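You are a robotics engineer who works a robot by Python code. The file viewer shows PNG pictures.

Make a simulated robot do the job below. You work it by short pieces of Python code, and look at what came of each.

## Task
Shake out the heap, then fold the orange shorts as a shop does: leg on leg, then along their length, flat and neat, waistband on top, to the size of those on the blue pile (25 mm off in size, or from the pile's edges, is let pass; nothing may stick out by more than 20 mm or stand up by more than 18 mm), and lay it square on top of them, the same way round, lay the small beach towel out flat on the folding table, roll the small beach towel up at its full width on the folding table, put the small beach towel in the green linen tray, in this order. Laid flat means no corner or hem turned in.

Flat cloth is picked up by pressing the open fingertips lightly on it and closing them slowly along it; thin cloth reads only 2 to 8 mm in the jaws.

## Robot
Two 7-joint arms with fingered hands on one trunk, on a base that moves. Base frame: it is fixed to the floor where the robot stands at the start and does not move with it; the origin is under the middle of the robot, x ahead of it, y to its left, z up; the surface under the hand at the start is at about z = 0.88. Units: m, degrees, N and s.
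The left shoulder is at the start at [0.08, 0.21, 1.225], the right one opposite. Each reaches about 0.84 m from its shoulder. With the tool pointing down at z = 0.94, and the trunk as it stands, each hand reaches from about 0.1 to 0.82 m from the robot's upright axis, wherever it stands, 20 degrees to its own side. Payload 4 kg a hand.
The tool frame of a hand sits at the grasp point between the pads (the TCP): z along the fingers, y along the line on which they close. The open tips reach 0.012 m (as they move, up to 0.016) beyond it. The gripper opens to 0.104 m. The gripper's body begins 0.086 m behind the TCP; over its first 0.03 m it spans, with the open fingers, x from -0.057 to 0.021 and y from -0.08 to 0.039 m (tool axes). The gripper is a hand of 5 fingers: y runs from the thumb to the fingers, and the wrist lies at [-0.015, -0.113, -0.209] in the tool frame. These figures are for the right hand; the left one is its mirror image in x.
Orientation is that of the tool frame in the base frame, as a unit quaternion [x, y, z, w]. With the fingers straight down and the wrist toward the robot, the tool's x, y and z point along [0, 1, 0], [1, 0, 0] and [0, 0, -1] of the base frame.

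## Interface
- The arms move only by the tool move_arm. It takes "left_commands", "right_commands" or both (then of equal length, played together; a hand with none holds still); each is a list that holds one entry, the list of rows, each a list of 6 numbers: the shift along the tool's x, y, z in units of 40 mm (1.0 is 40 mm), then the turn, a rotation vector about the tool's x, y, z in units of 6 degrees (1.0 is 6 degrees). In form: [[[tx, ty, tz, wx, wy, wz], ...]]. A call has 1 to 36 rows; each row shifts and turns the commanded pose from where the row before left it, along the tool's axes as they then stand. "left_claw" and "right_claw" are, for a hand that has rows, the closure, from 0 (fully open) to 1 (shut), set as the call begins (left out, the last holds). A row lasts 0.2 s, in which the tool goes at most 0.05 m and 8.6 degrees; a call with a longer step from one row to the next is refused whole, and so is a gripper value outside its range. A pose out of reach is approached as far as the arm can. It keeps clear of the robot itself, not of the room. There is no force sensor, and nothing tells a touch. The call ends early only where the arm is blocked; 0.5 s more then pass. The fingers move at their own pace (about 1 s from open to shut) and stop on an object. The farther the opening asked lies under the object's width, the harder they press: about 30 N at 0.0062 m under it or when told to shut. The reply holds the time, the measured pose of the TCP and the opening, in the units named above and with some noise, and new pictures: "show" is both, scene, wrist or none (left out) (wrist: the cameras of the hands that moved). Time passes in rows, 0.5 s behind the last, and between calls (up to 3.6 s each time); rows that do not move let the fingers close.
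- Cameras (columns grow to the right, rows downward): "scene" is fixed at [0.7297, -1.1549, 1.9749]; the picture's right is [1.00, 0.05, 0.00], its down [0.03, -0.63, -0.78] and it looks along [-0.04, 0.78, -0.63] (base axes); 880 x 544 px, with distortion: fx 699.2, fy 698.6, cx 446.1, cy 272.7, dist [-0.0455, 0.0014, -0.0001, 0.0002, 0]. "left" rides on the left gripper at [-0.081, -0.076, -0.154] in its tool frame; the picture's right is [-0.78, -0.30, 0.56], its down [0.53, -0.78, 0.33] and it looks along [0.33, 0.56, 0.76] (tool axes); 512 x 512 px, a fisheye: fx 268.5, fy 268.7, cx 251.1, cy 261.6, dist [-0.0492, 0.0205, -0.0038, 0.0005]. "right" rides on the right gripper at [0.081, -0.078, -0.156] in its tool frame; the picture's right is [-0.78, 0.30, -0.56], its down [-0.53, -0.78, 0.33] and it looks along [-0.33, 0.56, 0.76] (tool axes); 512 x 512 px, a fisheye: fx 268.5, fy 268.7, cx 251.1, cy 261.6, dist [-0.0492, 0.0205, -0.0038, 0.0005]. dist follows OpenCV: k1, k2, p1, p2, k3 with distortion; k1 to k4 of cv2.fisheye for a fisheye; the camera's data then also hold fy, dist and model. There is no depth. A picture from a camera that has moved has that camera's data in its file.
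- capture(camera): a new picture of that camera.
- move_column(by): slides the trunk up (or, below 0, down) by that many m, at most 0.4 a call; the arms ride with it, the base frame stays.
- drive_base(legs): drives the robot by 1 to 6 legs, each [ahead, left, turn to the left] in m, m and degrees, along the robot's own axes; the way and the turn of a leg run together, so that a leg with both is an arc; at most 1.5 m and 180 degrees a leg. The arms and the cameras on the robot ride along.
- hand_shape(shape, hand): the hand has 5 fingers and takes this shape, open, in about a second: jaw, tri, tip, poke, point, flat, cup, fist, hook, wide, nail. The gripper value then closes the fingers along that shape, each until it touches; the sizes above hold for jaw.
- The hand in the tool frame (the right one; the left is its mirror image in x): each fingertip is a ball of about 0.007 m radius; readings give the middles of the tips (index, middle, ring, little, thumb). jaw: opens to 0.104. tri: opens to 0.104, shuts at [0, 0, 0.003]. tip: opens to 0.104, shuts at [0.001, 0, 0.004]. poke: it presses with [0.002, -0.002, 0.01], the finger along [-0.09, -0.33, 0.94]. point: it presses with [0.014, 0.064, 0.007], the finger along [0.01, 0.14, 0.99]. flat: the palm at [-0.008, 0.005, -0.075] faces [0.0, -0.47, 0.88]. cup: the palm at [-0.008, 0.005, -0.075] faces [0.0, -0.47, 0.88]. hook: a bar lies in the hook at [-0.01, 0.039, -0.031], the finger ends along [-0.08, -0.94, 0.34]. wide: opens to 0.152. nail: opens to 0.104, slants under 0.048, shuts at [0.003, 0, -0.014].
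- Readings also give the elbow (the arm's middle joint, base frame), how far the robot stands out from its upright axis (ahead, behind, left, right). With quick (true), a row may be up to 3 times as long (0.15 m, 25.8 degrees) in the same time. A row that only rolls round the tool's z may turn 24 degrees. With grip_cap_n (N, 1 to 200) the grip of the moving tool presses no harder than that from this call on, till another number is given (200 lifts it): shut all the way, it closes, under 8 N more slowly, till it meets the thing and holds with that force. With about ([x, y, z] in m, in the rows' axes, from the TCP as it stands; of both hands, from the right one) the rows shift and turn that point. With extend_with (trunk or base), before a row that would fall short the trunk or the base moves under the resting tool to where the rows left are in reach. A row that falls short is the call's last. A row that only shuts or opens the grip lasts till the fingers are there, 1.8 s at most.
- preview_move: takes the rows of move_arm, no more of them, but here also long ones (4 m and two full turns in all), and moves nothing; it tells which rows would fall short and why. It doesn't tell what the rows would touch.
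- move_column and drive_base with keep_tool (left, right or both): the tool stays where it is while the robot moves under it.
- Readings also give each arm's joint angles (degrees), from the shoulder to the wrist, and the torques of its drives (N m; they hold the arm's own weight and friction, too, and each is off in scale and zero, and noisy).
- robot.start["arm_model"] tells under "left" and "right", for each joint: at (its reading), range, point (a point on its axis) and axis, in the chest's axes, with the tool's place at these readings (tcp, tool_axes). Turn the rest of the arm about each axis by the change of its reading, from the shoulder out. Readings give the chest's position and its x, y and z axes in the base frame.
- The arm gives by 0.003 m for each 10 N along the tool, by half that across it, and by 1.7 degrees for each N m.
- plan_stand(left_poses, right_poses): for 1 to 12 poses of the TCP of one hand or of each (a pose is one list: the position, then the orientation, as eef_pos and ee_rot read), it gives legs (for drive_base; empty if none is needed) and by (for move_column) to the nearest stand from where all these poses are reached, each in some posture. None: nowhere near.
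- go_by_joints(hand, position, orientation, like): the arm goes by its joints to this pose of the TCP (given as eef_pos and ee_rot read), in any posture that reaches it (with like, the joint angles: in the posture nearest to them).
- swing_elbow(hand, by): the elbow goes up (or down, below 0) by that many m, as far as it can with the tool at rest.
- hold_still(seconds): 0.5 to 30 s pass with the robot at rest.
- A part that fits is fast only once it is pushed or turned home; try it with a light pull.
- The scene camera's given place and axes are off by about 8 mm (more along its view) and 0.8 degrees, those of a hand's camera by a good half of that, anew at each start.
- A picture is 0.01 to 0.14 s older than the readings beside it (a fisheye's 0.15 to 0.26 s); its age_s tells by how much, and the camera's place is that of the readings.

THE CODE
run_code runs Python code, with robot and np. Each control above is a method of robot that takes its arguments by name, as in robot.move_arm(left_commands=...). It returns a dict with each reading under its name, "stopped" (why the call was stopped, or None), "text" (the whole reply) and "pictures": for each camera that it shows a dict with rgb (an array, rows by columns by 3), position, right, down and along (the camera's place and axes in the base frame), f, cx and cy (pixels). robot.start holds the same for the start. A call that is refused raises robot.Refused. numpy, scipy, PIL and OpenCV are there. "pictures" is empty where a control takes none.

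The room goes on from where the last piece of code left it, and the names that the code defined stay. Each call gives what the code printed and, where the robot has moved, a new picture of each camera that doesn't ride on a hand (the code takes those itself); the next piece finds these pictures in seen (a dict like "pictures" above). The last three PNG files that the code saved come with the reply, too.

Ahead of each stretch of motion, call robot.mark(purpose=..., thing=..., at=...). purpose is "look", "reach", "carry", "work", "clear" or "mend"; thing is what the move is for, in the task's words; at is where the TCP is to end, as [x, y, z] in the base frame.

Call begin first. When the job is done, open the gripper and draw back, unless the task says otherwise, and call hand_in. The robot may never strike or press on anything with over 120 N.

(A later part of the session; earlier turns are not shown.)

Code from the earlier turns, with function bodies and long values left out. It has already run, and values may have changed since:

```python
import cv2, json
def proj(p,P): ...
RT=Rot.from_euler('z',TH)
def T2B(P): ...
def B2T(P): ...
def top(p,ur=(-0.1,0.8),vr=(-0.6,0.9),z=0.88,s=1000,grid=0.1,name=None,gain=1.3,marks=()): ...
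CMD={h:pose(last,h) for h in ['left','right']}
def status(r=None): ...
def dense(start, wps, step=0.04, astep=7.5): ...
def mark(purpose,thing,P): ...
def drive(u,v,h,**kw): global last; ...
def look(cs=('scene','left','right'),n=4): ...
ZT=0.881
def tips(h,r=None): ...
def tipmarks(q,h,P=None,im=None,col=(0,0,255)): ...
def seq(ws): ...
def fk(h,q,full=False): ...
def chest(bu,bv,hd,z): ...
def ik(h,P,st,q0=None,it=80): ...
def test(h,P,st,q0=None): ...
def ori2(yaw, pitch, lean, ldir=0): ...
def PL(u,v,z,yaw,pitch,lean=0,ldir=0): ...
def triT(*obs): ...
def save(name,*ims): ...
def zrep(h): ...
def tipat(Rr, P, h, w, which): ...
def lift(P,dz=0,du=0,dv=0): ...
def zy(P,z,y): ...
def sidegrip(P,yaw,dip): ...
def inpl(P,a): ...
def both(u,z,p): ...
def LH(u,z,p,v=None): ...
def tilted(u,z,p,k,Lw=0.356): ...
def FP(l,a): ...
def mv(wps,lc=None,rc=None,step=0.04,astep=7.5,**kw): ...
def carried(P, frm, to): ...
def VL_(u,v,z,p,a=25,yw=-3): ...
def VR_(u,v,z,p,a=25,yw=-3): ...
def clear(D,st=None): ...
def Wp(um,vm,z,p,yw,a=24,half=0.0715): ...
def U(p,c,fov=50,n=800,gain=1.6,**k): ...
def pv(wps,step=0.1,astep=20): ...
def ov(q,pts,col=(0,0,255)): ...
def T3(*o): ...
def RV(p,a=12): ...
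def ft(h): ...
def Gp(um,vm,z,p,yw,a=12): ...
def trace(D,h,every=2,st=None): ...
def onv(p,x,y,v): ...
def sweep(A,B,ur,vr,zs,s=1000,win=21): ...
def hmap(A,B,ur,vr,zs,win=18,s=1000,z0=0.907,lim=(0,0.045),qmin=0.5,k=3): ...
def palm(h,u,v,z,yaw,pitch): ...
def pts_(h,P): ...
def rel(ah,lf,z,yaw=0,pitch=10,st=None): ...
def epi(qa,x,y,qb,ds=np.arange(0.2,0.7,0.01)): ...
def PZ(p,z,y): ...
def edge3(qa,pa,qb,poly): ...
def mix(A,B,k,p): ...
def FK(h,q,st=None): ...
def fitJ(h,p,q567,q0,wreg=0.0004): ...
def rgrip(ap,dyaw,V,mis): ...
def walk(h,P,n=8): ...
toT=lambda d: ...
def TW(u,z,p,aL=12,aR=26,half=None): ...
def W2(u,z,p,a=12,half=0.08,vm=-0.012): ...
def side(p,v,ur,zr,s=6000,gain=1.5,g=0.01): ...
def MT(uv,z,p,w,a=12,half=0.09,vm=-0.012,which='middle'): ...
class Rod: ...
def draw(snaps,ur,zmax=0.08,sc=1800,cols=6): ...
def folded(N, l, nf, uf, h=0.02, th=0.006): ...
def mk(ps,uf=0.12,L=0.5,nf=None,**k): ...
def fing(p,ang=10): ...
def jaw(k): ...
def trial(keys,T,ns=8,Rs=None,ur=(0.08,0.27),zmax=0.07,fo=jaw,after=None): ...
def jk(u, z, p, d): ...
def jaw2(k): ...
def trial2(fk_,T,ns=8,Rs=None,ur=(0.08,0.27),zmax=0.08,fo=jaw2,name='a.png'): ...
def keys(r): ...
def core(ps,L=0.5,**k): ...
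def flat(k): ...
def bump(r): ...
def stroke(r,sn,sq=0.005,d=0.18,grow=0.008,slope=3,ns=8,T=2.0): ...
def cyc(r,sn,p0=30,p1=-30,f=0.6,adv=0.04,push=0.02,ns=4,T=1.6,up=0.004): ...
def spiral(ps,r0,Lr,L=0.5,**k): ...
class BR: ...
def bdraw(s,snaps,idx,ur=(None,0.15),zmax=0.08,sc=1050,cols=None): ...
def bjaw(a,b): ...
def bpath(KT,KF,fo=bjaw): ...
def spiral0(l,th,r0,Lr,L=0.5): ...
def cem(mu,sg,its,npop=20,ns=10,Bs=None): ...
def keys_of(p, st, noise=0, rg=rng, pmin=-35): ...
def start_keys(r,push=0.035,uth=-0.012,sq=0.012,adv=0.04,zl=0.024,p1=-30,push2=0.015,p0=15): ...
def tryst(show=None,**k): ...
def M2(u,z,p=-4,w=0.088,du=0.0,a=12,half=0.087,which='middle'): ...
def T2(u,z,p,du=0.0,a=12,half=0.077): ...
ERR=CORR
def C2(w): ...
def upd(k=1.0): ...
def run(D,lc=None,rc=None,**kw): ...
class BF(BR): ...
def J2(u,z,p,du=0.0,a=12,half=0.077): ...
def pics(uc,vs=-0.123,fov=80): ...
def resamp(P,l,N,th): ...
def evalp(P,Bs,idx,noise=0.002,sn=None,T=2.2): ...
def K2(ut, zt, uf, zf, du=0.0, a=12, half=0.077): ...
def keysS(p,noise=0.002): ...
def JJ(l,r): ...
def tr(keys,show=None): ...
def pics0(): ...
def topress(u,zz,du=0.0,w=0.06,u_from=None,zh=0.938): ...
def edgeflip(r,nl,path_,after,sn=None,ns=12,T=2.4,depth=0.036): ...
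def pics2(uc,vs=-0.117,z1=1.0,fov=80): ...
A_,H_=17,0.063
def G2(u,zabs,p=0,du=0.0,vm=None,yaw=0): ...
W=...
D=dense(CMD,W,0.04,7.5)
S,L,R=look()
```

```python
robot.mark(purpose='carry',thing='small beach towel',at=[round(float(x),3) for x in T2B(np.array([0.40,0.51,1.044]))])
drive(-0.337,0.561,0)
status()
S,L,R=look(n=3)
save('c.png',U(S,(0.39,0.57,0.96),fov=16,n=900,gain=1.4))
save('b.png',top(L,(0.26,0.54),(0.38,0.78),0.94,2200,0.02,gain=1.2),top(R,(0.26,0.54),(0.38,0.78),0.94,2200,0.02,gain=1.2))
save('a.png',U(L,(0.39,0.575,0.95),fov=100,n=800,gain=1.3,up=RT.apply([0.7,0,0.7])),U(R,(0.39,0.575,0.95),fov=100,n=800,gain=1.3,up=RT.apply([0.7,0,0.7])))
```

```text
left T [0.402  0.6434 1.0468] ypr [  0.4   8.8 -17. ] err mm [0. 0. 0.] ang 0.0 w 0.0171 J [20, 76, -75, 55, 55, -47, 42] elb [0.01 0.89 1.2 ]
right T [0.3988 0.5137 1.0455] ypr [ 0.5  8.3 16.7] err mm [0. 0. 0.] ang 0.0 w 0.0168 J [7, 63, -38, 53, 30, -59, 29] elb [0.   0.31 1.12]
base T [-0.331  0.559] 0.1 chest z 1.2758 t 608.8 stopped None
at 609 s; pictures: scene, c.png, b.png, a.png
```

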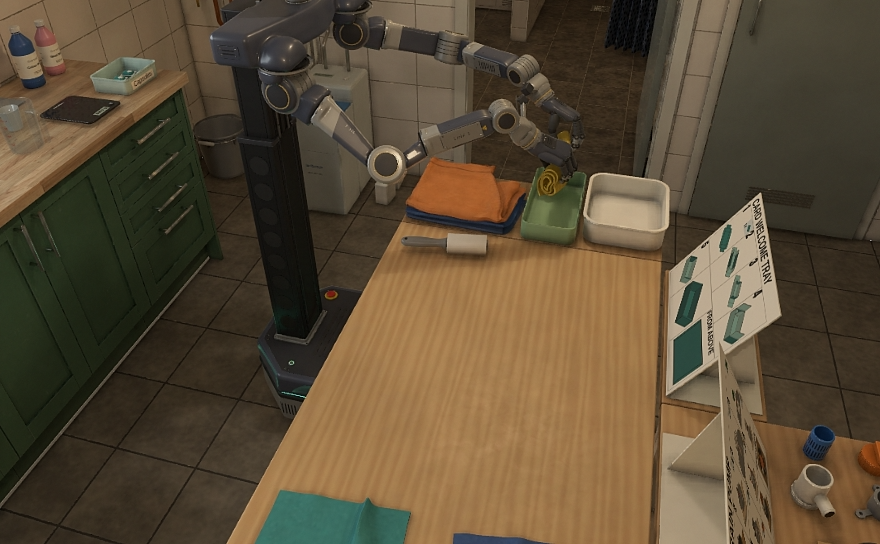

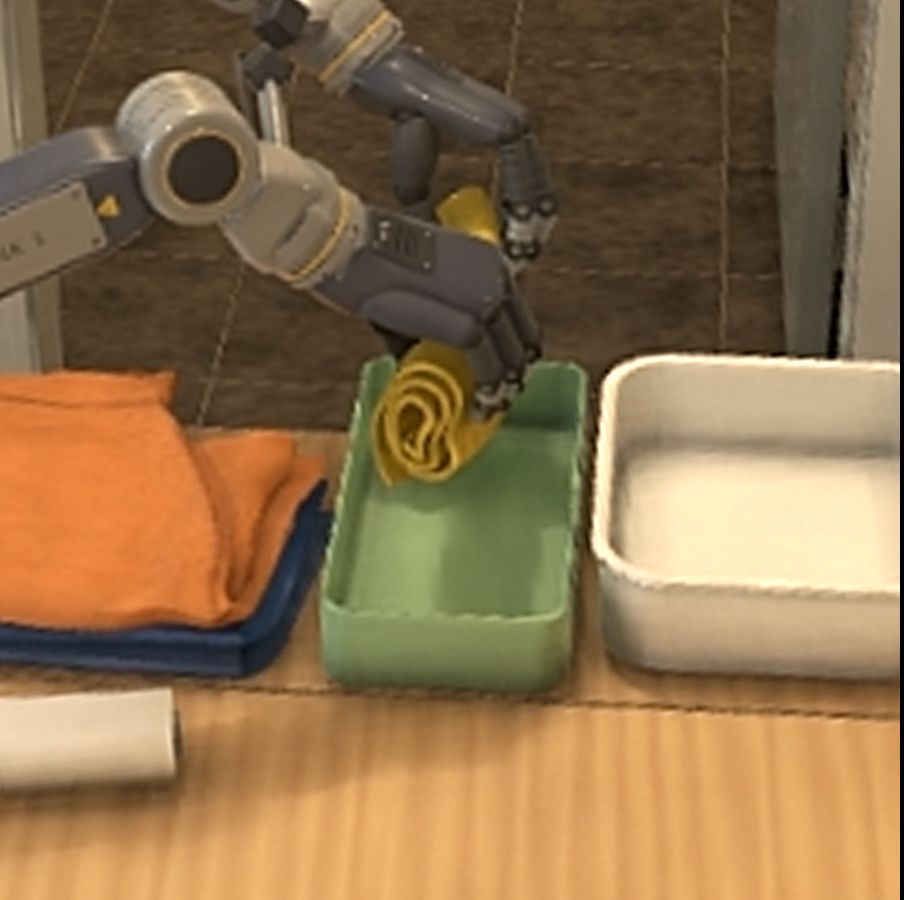

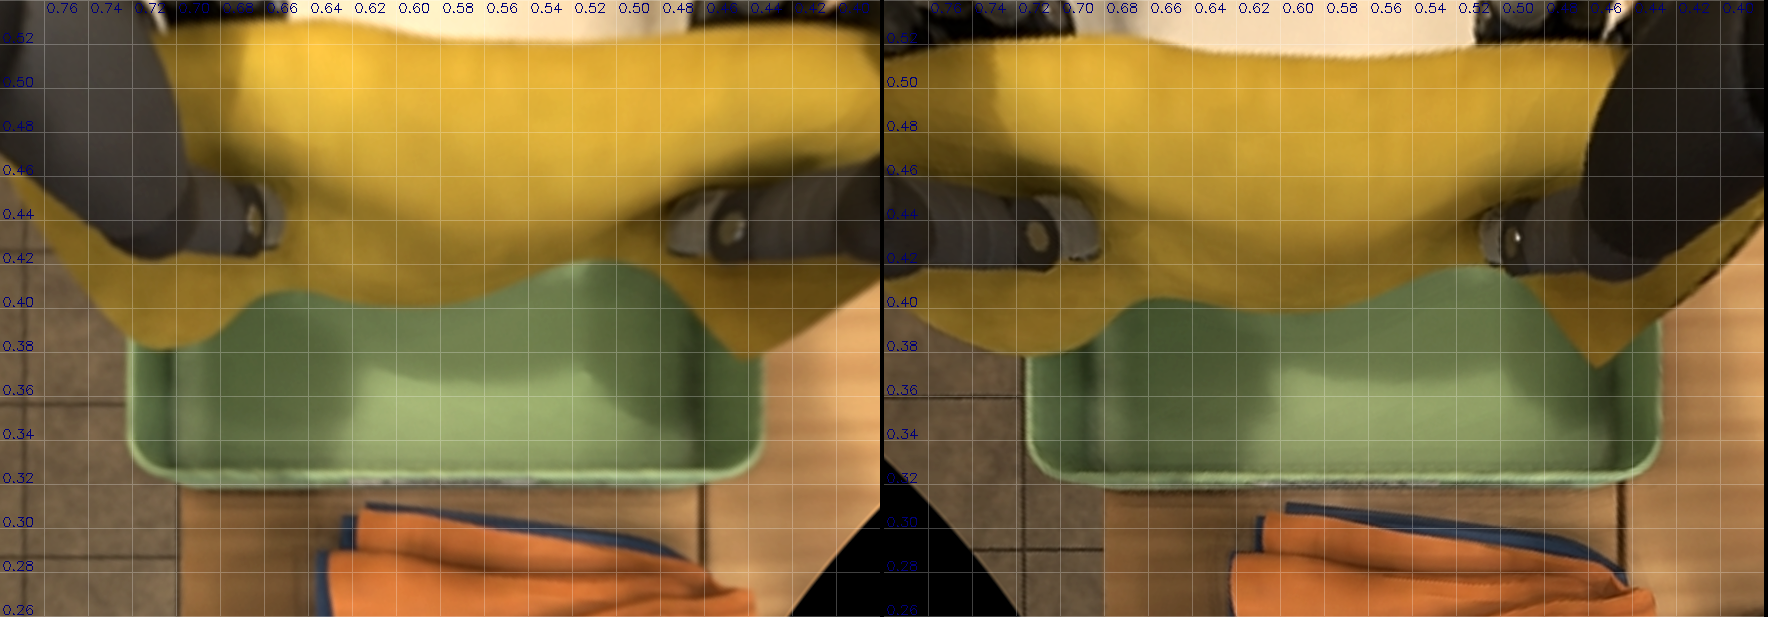

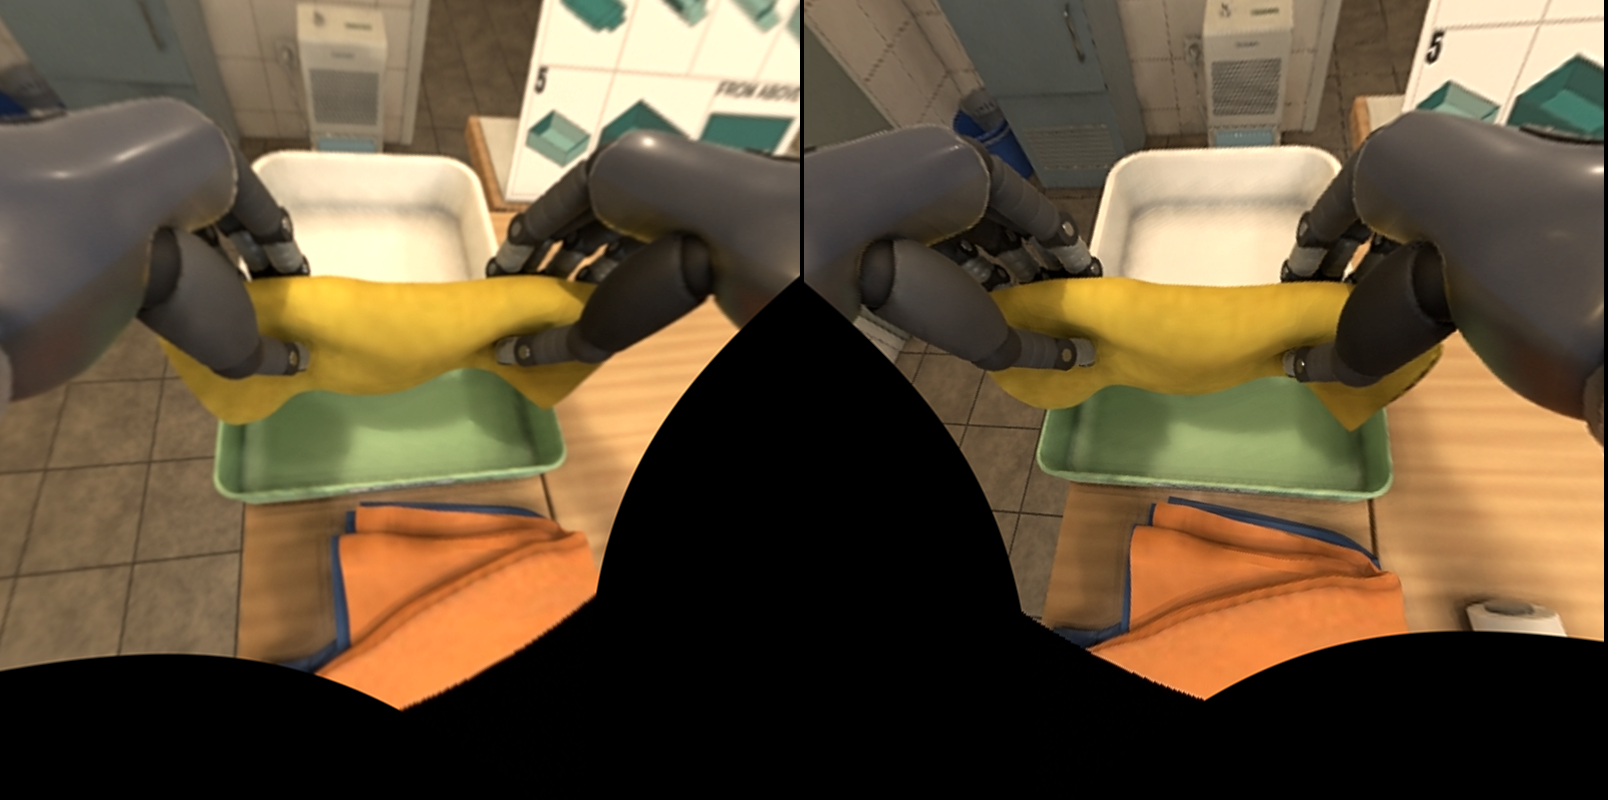

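```python
for h in ERR: ERR[h]=np.zeros(3)
VT=0.575
W=[(*G2(0.403,1.0,8,0,VT),0.018),(*G2(0.404,0.955,8,0,VT),0.02),(*G2(0.404,0.934,8,0,VT),0.011),(*G2(0.397,0.923,7,0,VT),0.006)]
clear(dense(CMD,W,0.04,7.5))
mark('carry','small beach towel',W[-1][1])
mv(W)
status();zrep('left');zrep('right')
S,L,R=look(n=3)
def picsT():
    save('c.png',U(S,(0.39,0.55,0.93),fov=10,n=900,gain=1.4))
    save('a.png',U(L,(0.39,0.575,0.91),fov=100,n=800,gain=1.3,up=RT.apply([0.7,0,0.7])),U(R,(0.39,0.575,0.91),fov=100,n=800,gain=1.3,up=RT.apply([0.7,0,0.7])))
picsT()
print(tips('left').round(4),tips('right').round(4))
```

```text
left least table clearance (np.float64(0.133), 'w7', [0.3, 0.7, 1.06]) ik err 0.0001 end q [17, 65, -78, 44, 53, -35, 39]
right least table clearance (np.float64(0.133), 'w7', [0.3, 0.45, 1.06]) ik err 0.0001 end q [5, 54, -40, 43, 29, -43, 27]
left T [0.3964 0.6395 0.9278] ypr [ -0.2   7.1 -16.9] err mm [-0.2  0.5  1.5] ang 0.3 w 0.0171 J [16, 65, -77, 44, 53, -35, 38] elb [-0.    0.87  1.15]
right T [0.3992 0.5127 0.9259] ypr [ 0.1  7.  16.8] err mm [ 2.6  1.7 -0.4] ang 0.2 w 0.0168 J [5, 54, -38, 43, 28, -44, 26] elb [-0.02  0.32  1.09]
base T [-0.331  0.56 ] 0.1 chest z 1.277 t 612.1 stopped None
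left cmd z 0.9263 z 0.9278 tips z [0.9277 0.9239 0.9201 0.9279 0.922 ] w 0.0171 tq [0.0, 14.13, 3.85, 2.5, -0.14, 0.85, -0.24]
right cmd z 0.9263 z 0.9259 tips z [0.9258 0.9211 0.9182 0.9263 0.9202] w 0.0168 tq [-0.21, 13.0, 2.18, 4.09, -0.14, 0.98, -0.04]
[[0.414  0.6331 0.9277]
 [0.4127 0.65   0.9239]
 [0.409  0.6662 0.9201]
 [0.4089 0.6843 0.9279]
 [0.3778 0.6375 0.922 ]] [[0.4181 0.5196 0.9258]
 [0.4152 0.5033 0.9211]
 [0.4113 0.4864 0.9182]
 [0.4117 0.4689 0.9263]
 [0.3812 0.5153 0.9202]]
at 612 s; pictures: scene, c.png, a.png
```

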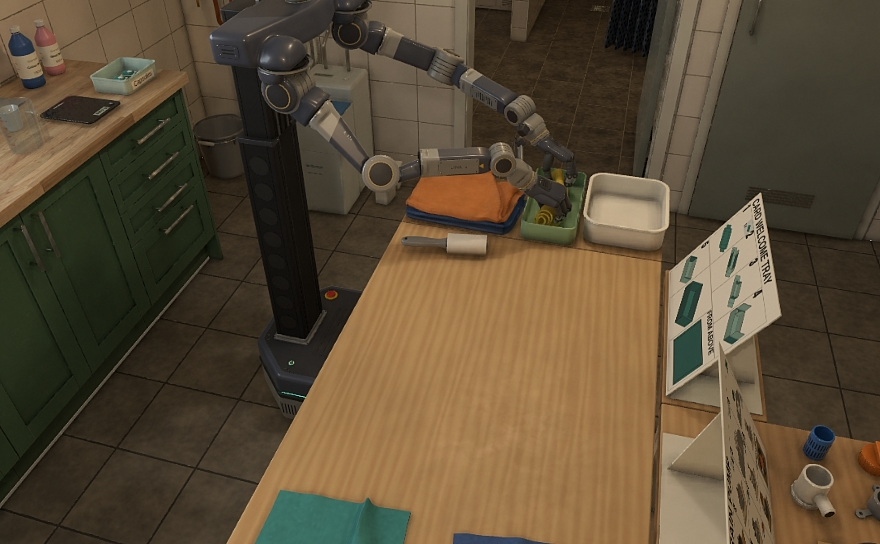

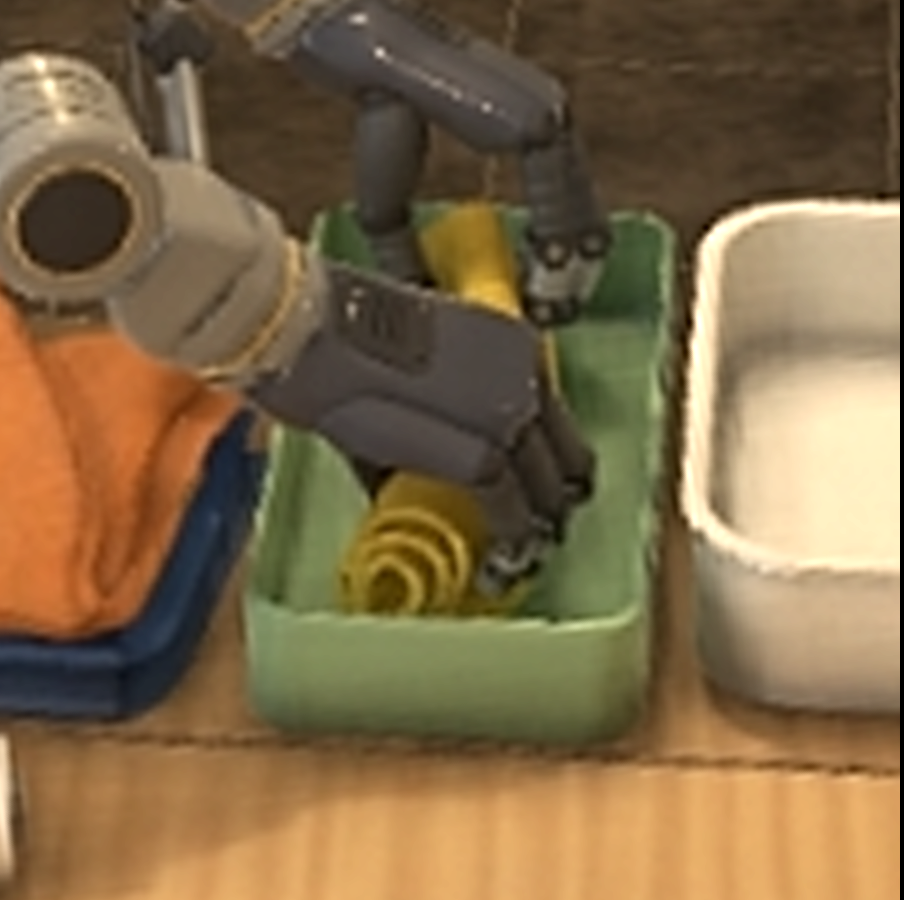

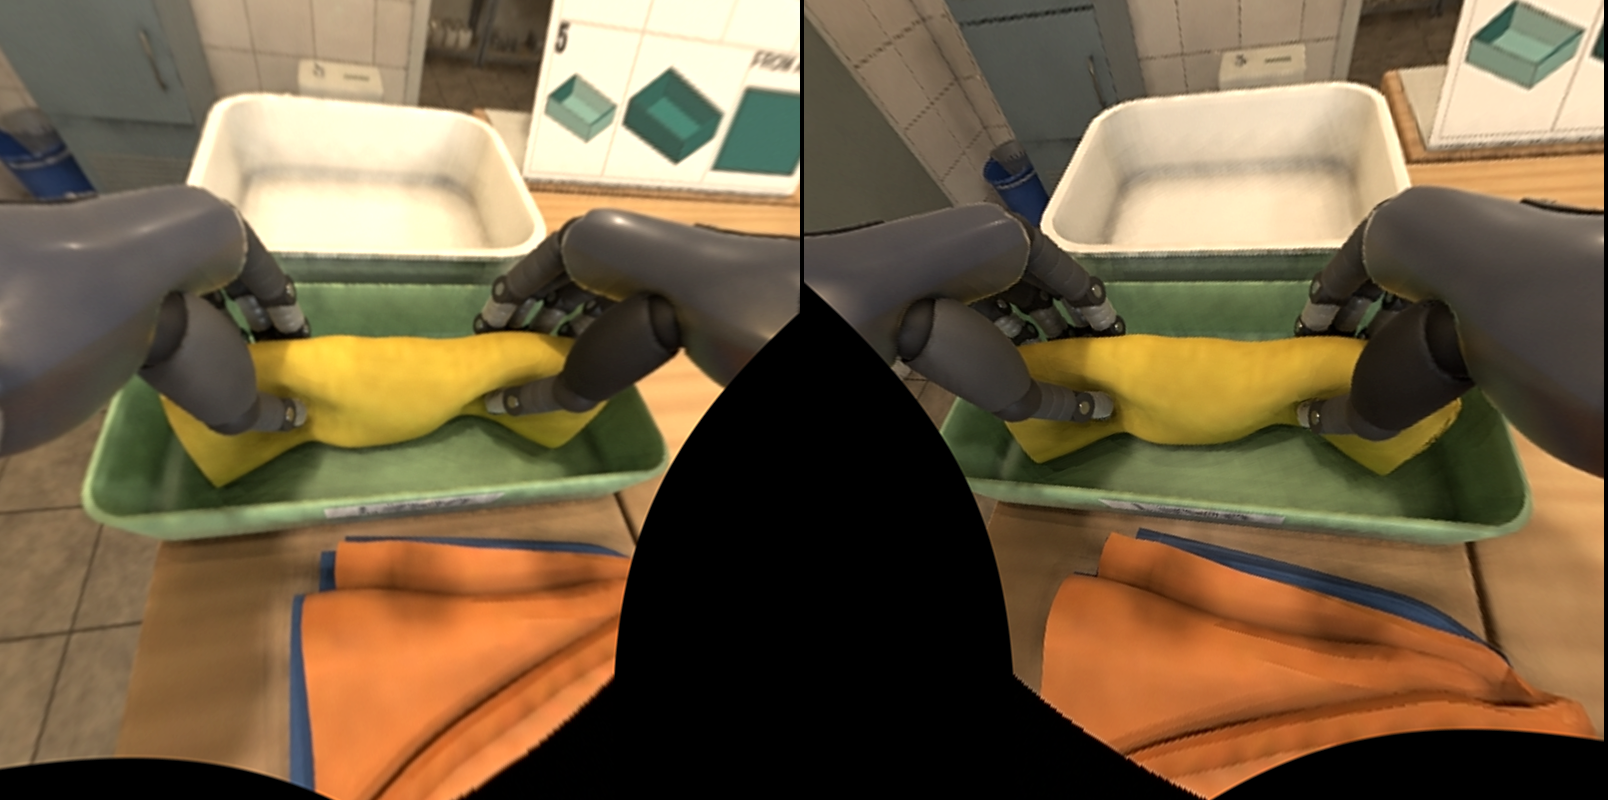

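```python
W=[G2(0.397,0.923,6,0,VT),G2(0.397,0.925,5,0,VT),G2(0.397,0.929,4,0,VT),G2(0.397,0.934,4,0,VT)]
mark('clear','small beach towel',W[-1][1])
c=1-0.072/0.104
mv(W,lc=c,rc=c)
status()
S,L,R=look(n=3)
picsT()
print(tips('left').round(4),tips('right').round(4))
```

```text
left T [0.3963 0.6404 0.9359] ypr [ -0.3   4.1 -17.2] err mm [-0.5  1.4 -1.4] ang 0.3 w 0.0705 J [15, 67, -76, 43, 57, -39, 35] elb [0.   0.87 1.16]
right T [0.3972 0.5132 0.9369] ypr [-0.1  4.  16.8] err mm [ 0.4  2.2 -0.4] ang 0.2 w 0.071 J [4, 57, -37, 42, 30, -48, 25] elb [-0.01  0.33  1.1 ]
base T [-0.331  0.559] 0.2 chest z 1.2769 t 613.3 stopped None
[[0.4383 0.6343 0.9374]
 [0.4399 0.649  0.9319]
 [0.4408 0.6668 0.9306]
 [0.4392 0.6848 0.9387]
 [0.352  0.6396 0.9302]] [[0.4405 0.5195 0.9372]
 [0.4399 0.5034 0.9329]
 [0.4408 0.486  0.932 ]
 [0.4414 0.4691 0.9402]
 [0.3533 0.514  0.9314]]
at 613 s; pictures: scene, c.png, a.png
```

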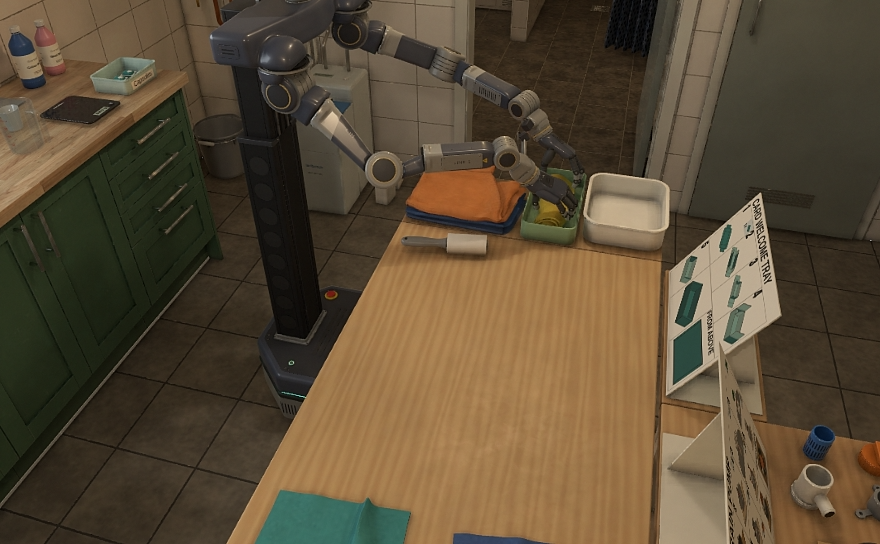

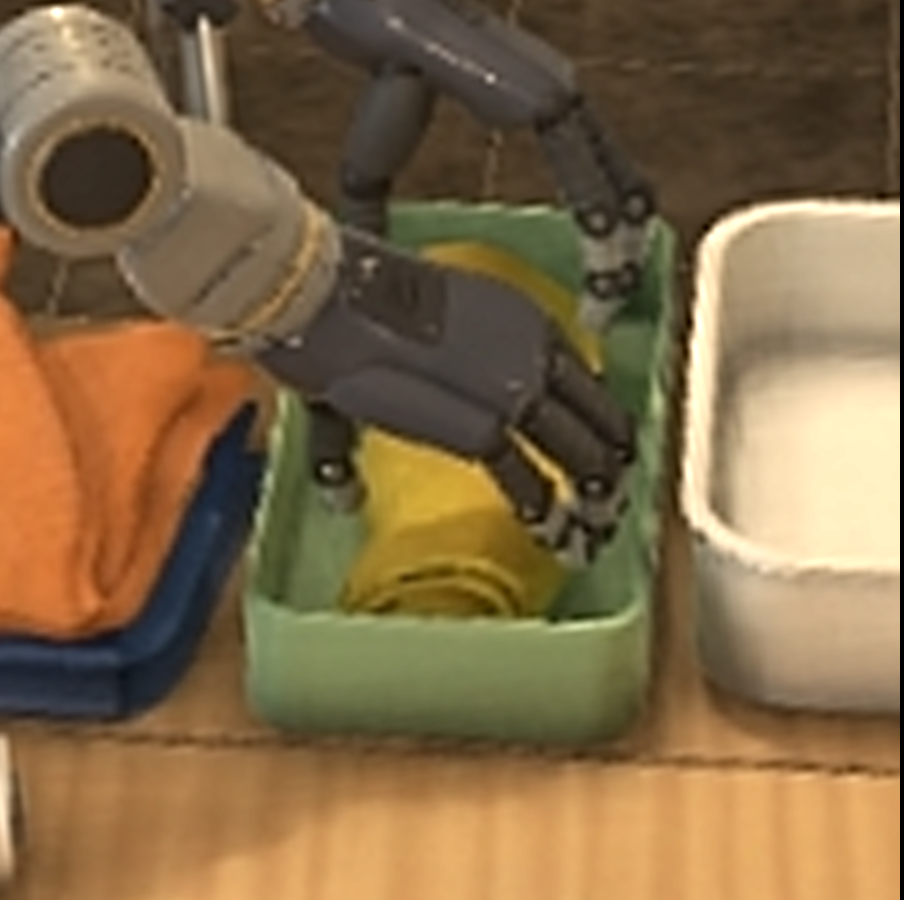

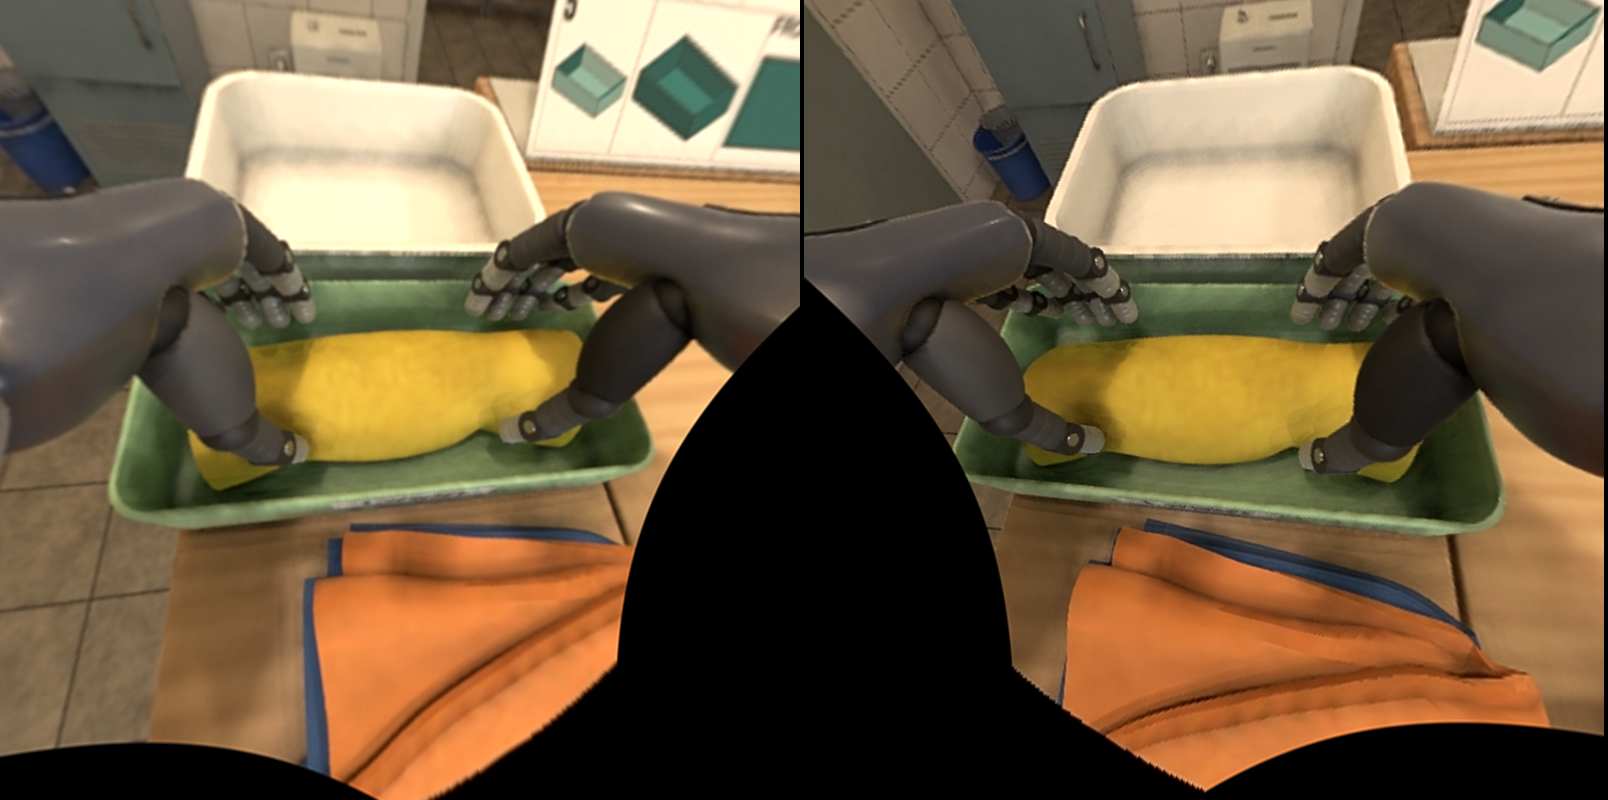

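```python
W=[(*G2(0.396,0.975,3,0,VT),0.014),(*G2(0.39,1.02,2,0,VT),0.025),(*G2(0.365,1.065,0,0,VT),0.03)]
clear(dense(CMD,W,0.04,7.5))
mark('clear','small beach towel',W[-1][1])
mv(W)
status()
S,L,R=look(n=4)
save('c.png',U(S,(0.39,0.55,0.93),fov=10,n=900,gain=1.4))
save('b.png',top(L,(0.30,0.50),(0.40,0.76),0.91,2400,0.02,gain=1.2),top(R,(0.30,0.50),(0.40,0.76),0.91,2400,0.02,gain=1.2))
save('a.png',U(L,(0.39,0.575,0.91),fov=65,n=800,gain=1.3,up=RT.apply([0.7,0,0.7])),U(R,(0.39,0.575,0.91),fov=65,n=800,gain=1.3,up=RT.apply([0.7,0,0.7])))
```

```text
left least table clearance (np.float64(0.162), 'w7', [0.31, 0.7, 1.09]) ik err 0.0 end q [21, 79, -72, 58, 62, -59, 41]
right least table clearance (np.float64(0.162), 'elbow', [-0.01, 0.32, 1.1]) ik err 0.0 end q [7, 64, -36, 57, 32, -72, 31]
left T [0.3627 0.6377 1.07  ] ypr [  0.1   0.3 -17.2] err mm [-2.3 -1.3  1.7] ang 0.4 w 0.0705 J [21, 80, -73, 59, 62, -59, 43] elb [0.02 0.9  1.22]
right T [0.3653 0.5116 1.0692] ypr [-0.2 -0.  17. ] err mm [0.3 0.7 0.9] ang 0.2 w 0.071 J [7, 65, -36, 57, 33, -73, 31] elb [0.01 0.31 1.14]
base T [-0.331  0.559] 0.1 chest z 1.2749 t 615.2 stopped None
at 615 s; pictures: scene, c.png, b.png, a.png
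```

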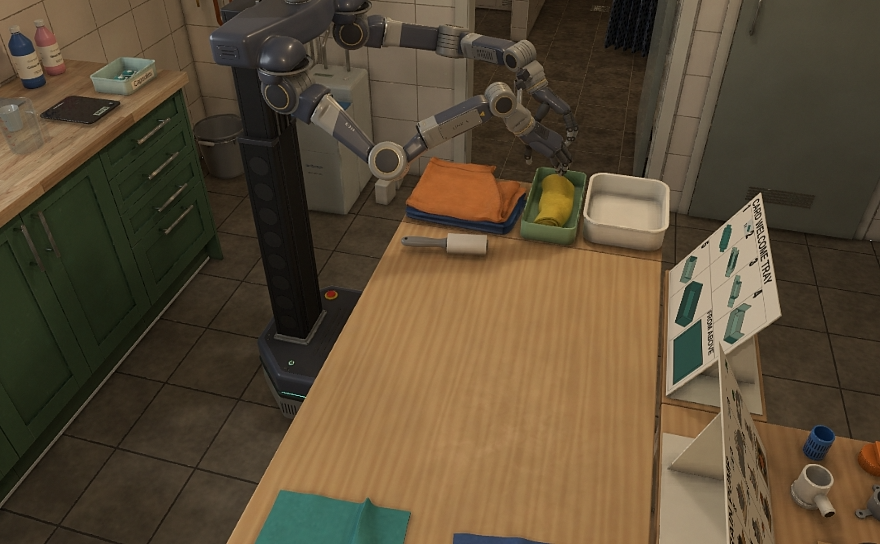

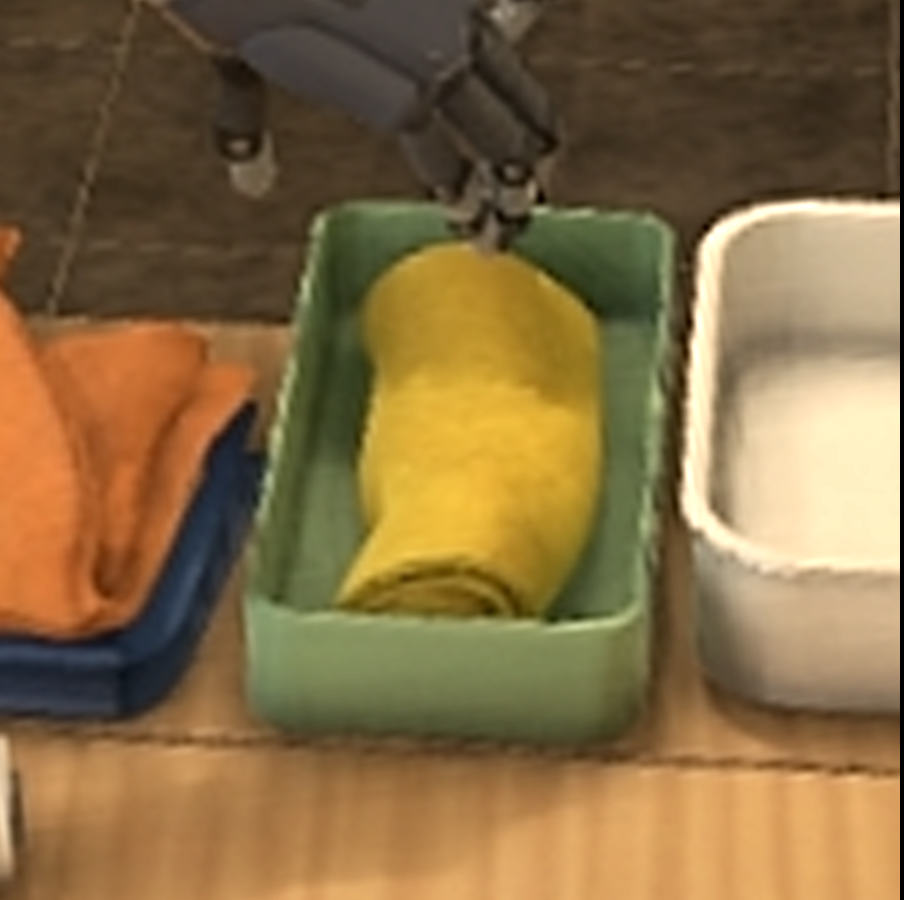

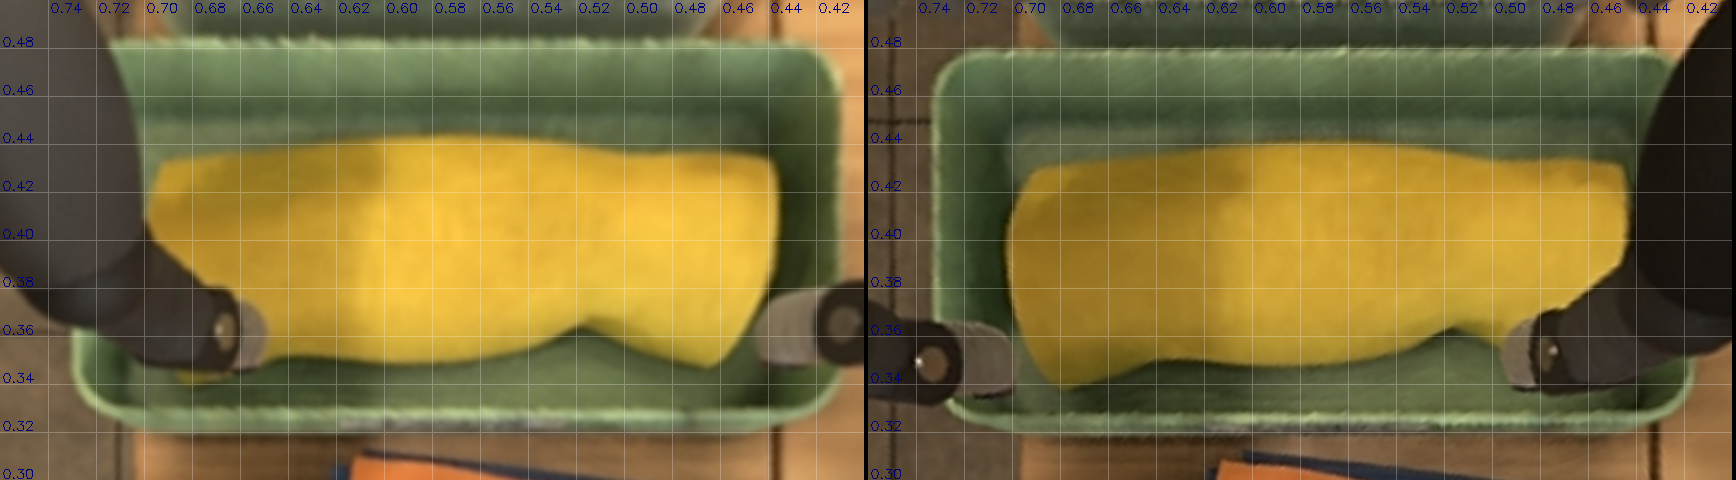

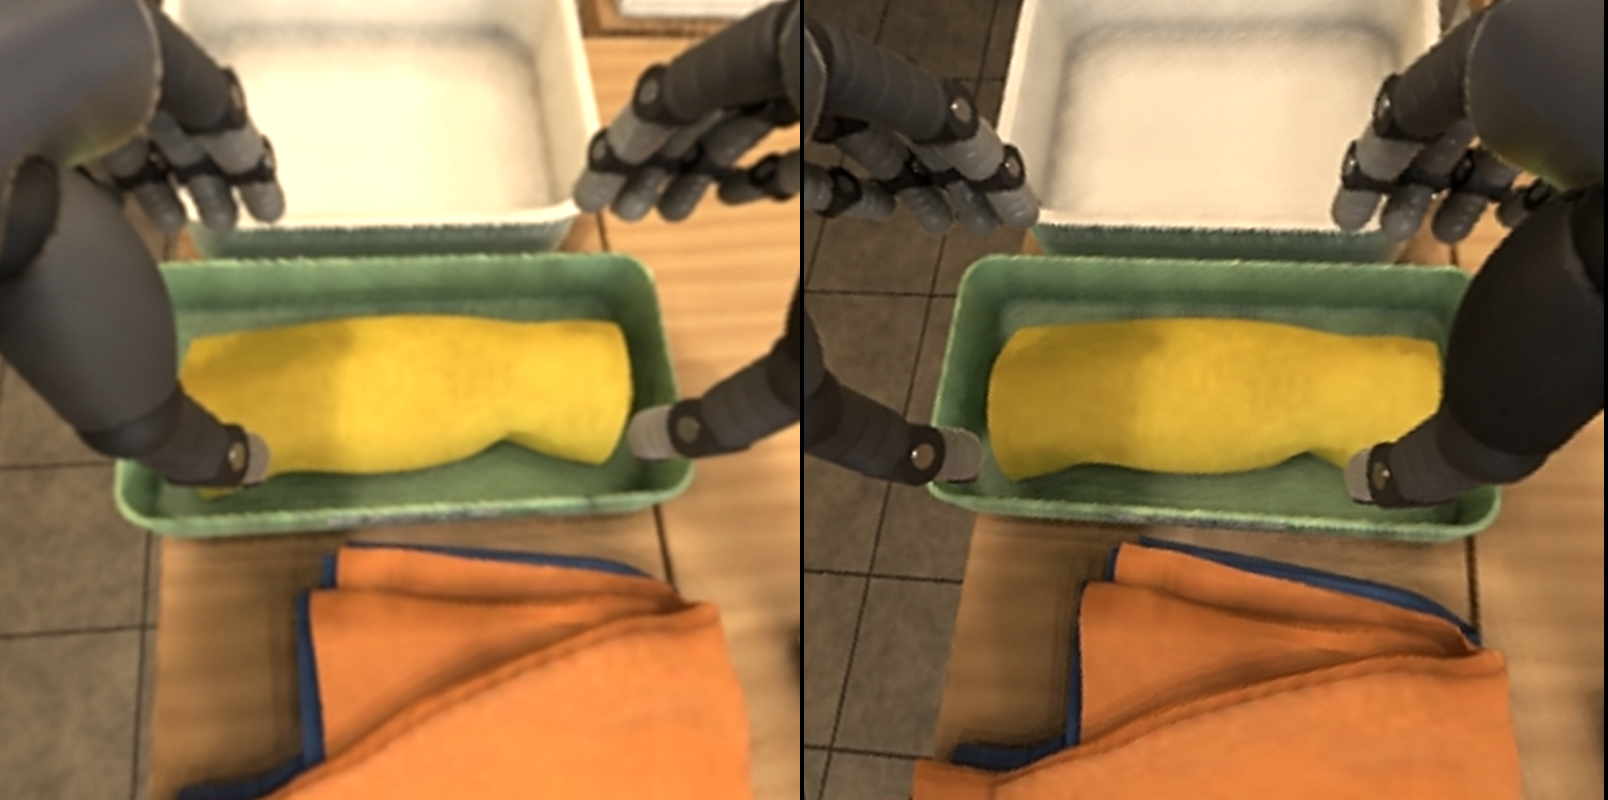

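```python
save('c.png',side(S,0.455,(0.31,0.48),(0.875,0.975),s=5000))
# silhouette tangents of the roll's middle, from the wrist cameras and the scene camera
def yellow(p):
    h=cv2.cvtColor(p['rgb'],cv2.COLOR_RGB2HSV);return (h[...,0]>19)&(h[...,0]<31)&(h[...,1]>140)&(h[...,2]>60)
for name,p in (('L',L),('R',R),('S',S)):
    m=yellow(p);print(name,'cam T',B2T(np.array(p['position'])).round(3))
    for v in (0.48,0.52,0.575,0.63,0.67):
        us=np.arange(0.30,0.50,0.0005);P=T2B(np.stack([us,np.full_like(us,v),np.full_like(us,0.91)],-1))
        uv=np.round(proj(p,P)).astype(int);k=m[uv[:,1],uv[:,0]]
        print('  ',v,us[k].min().round(4) if k.any() else None,us[k].max().round(4) if k.any() else None)
```

```text
L cam T [0.277 0.605 1.25 ]
   0.48 0.3495 0.4365
   0.52 0.3625 0.4405
   0.575 0.3485 0.444
   0.63 0.3515 0.4405
   0.67 0.38 0.436
R cam T [0.285 0.541 1.249]
   0.48 0.3695 0.435
   0.52 0.363 0.4375
   0.575 0.3475 0.442
   0.63 0.3505 0.4365
   0.67 0.341 0.433
S cam T [ 0.513 -1.071  1.985]
   0.48 0.357 0.431
   0.52 0.3585 0.4425
   0.575 0.3525 0.4465
   0.63 0.3525 0.443
   0.67 0.3435 0.4415
at 615 s; pictures: c.png
```

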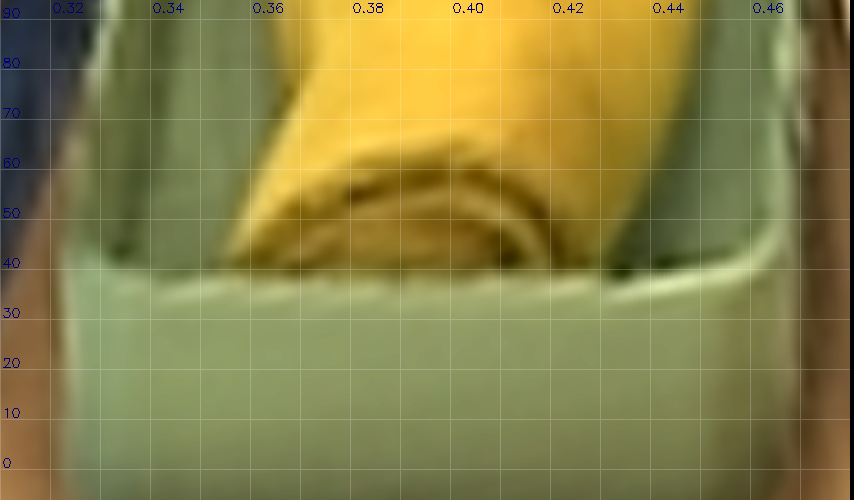

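```python
def Q2(u,z,p,half): return (VL_(u,VT+half,z,p,A_,0),VR_(u,VT-half,z,p,A_,0))
W=[(*Q2(0.29,1.11,3,0.08),0.035),(*Q2(0.20,1.135,6,0.11),0.04),(*Q2(0.16,1.14,8,0.125),0.025)]
clear(dense(CMD,W,0.04,7.5))
mark('clear','small beach towel',W[-1][1])
mv(W,lc=0.0,rc=0.0)
status()
L0,R0=L,R
S,L,R=look(n=4)
save('c.png',U(S,(0.25,0.57,0.92),fov=19,n=1100,gain=1.4))
save('b.png',top(L,(-0.04,0.50),(0.38,0.78),0.93,1800,0.02,gain=1.2),top(R,(-0.04,0.50),(0.38,0.78),0.93,1800,0.02,gain=1.2))
for name,p in (('L',L),('R',R)):
    m=yellow(p);print(name,'cam T',B2T(np.array(p['position'])).round(3))
    for v in (0.48,0.52,0.575,0.63,0.67):
        us=np.arange(0.30,0.52,0.0005);P=T2B(np.stack([us,np.full_like(us,v),np.full_like(us,0.91)],-1))
        uv=np.round(proj(p,P)).astype(int);k=m[uv[:,1],uv[:,0]]
        print('  ',v,us[k].min().round(4) if k.any() else None,us[k].max().round(4) if k.any() else None)
```

```text
left least table clearance (np.float64(0.273), 'elbow', [0.0, 0.92, 1.21]) ik err 0.0001 end q [56, 78, -72, 118, 57, -75, 62]
right least table clearance (np.float64(0.134), 'elbow', [-0.07, 0.24, 1.06]) ik err 0.0 end q [27, 47, -38, 118, 31, -102, 40]
left T [0.1582 0.7017 1.1392] ypr [  0.1   7.8 -17.1] err mm [-1.8  1.7 -0.8] ang 0.2 w 0.0993 J [56, 78, -72, 118, 57, -74, 62] elb [-0.11  1.03  1.21]
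right T [0.1601 0.4529 1.1398] ypr [-0.3  8.1 17. ] err mm [ 0.1  2.9 -0.2] ang 0.3 w 0.0987 J [28, 48, -38, 118, 31, -102, 41] elb [-0.07  0.25  1.06]
base T [-0.331  0.559] 0.1 chest z 1.2757 t 617.8 stopped None
L cam T [0.049 0.671 1.306]
   0.48 0.349 0.4515
   0.52 0.355 0.4475
   0.575 0.3485 0.4475
   0.63 0.349 0.4425
   0.67 0.349 0.436
R cam T [0.054 0.484 1.307]
   0.48 0.3465 0.4505
   0.52 0.3565 0.4475
   0.575 0.3455 0.445
   0.63 0.3455 0.4405
   0.67 0.3445 0.433
at 618 s; pictures: scene, c.png, b.png
```

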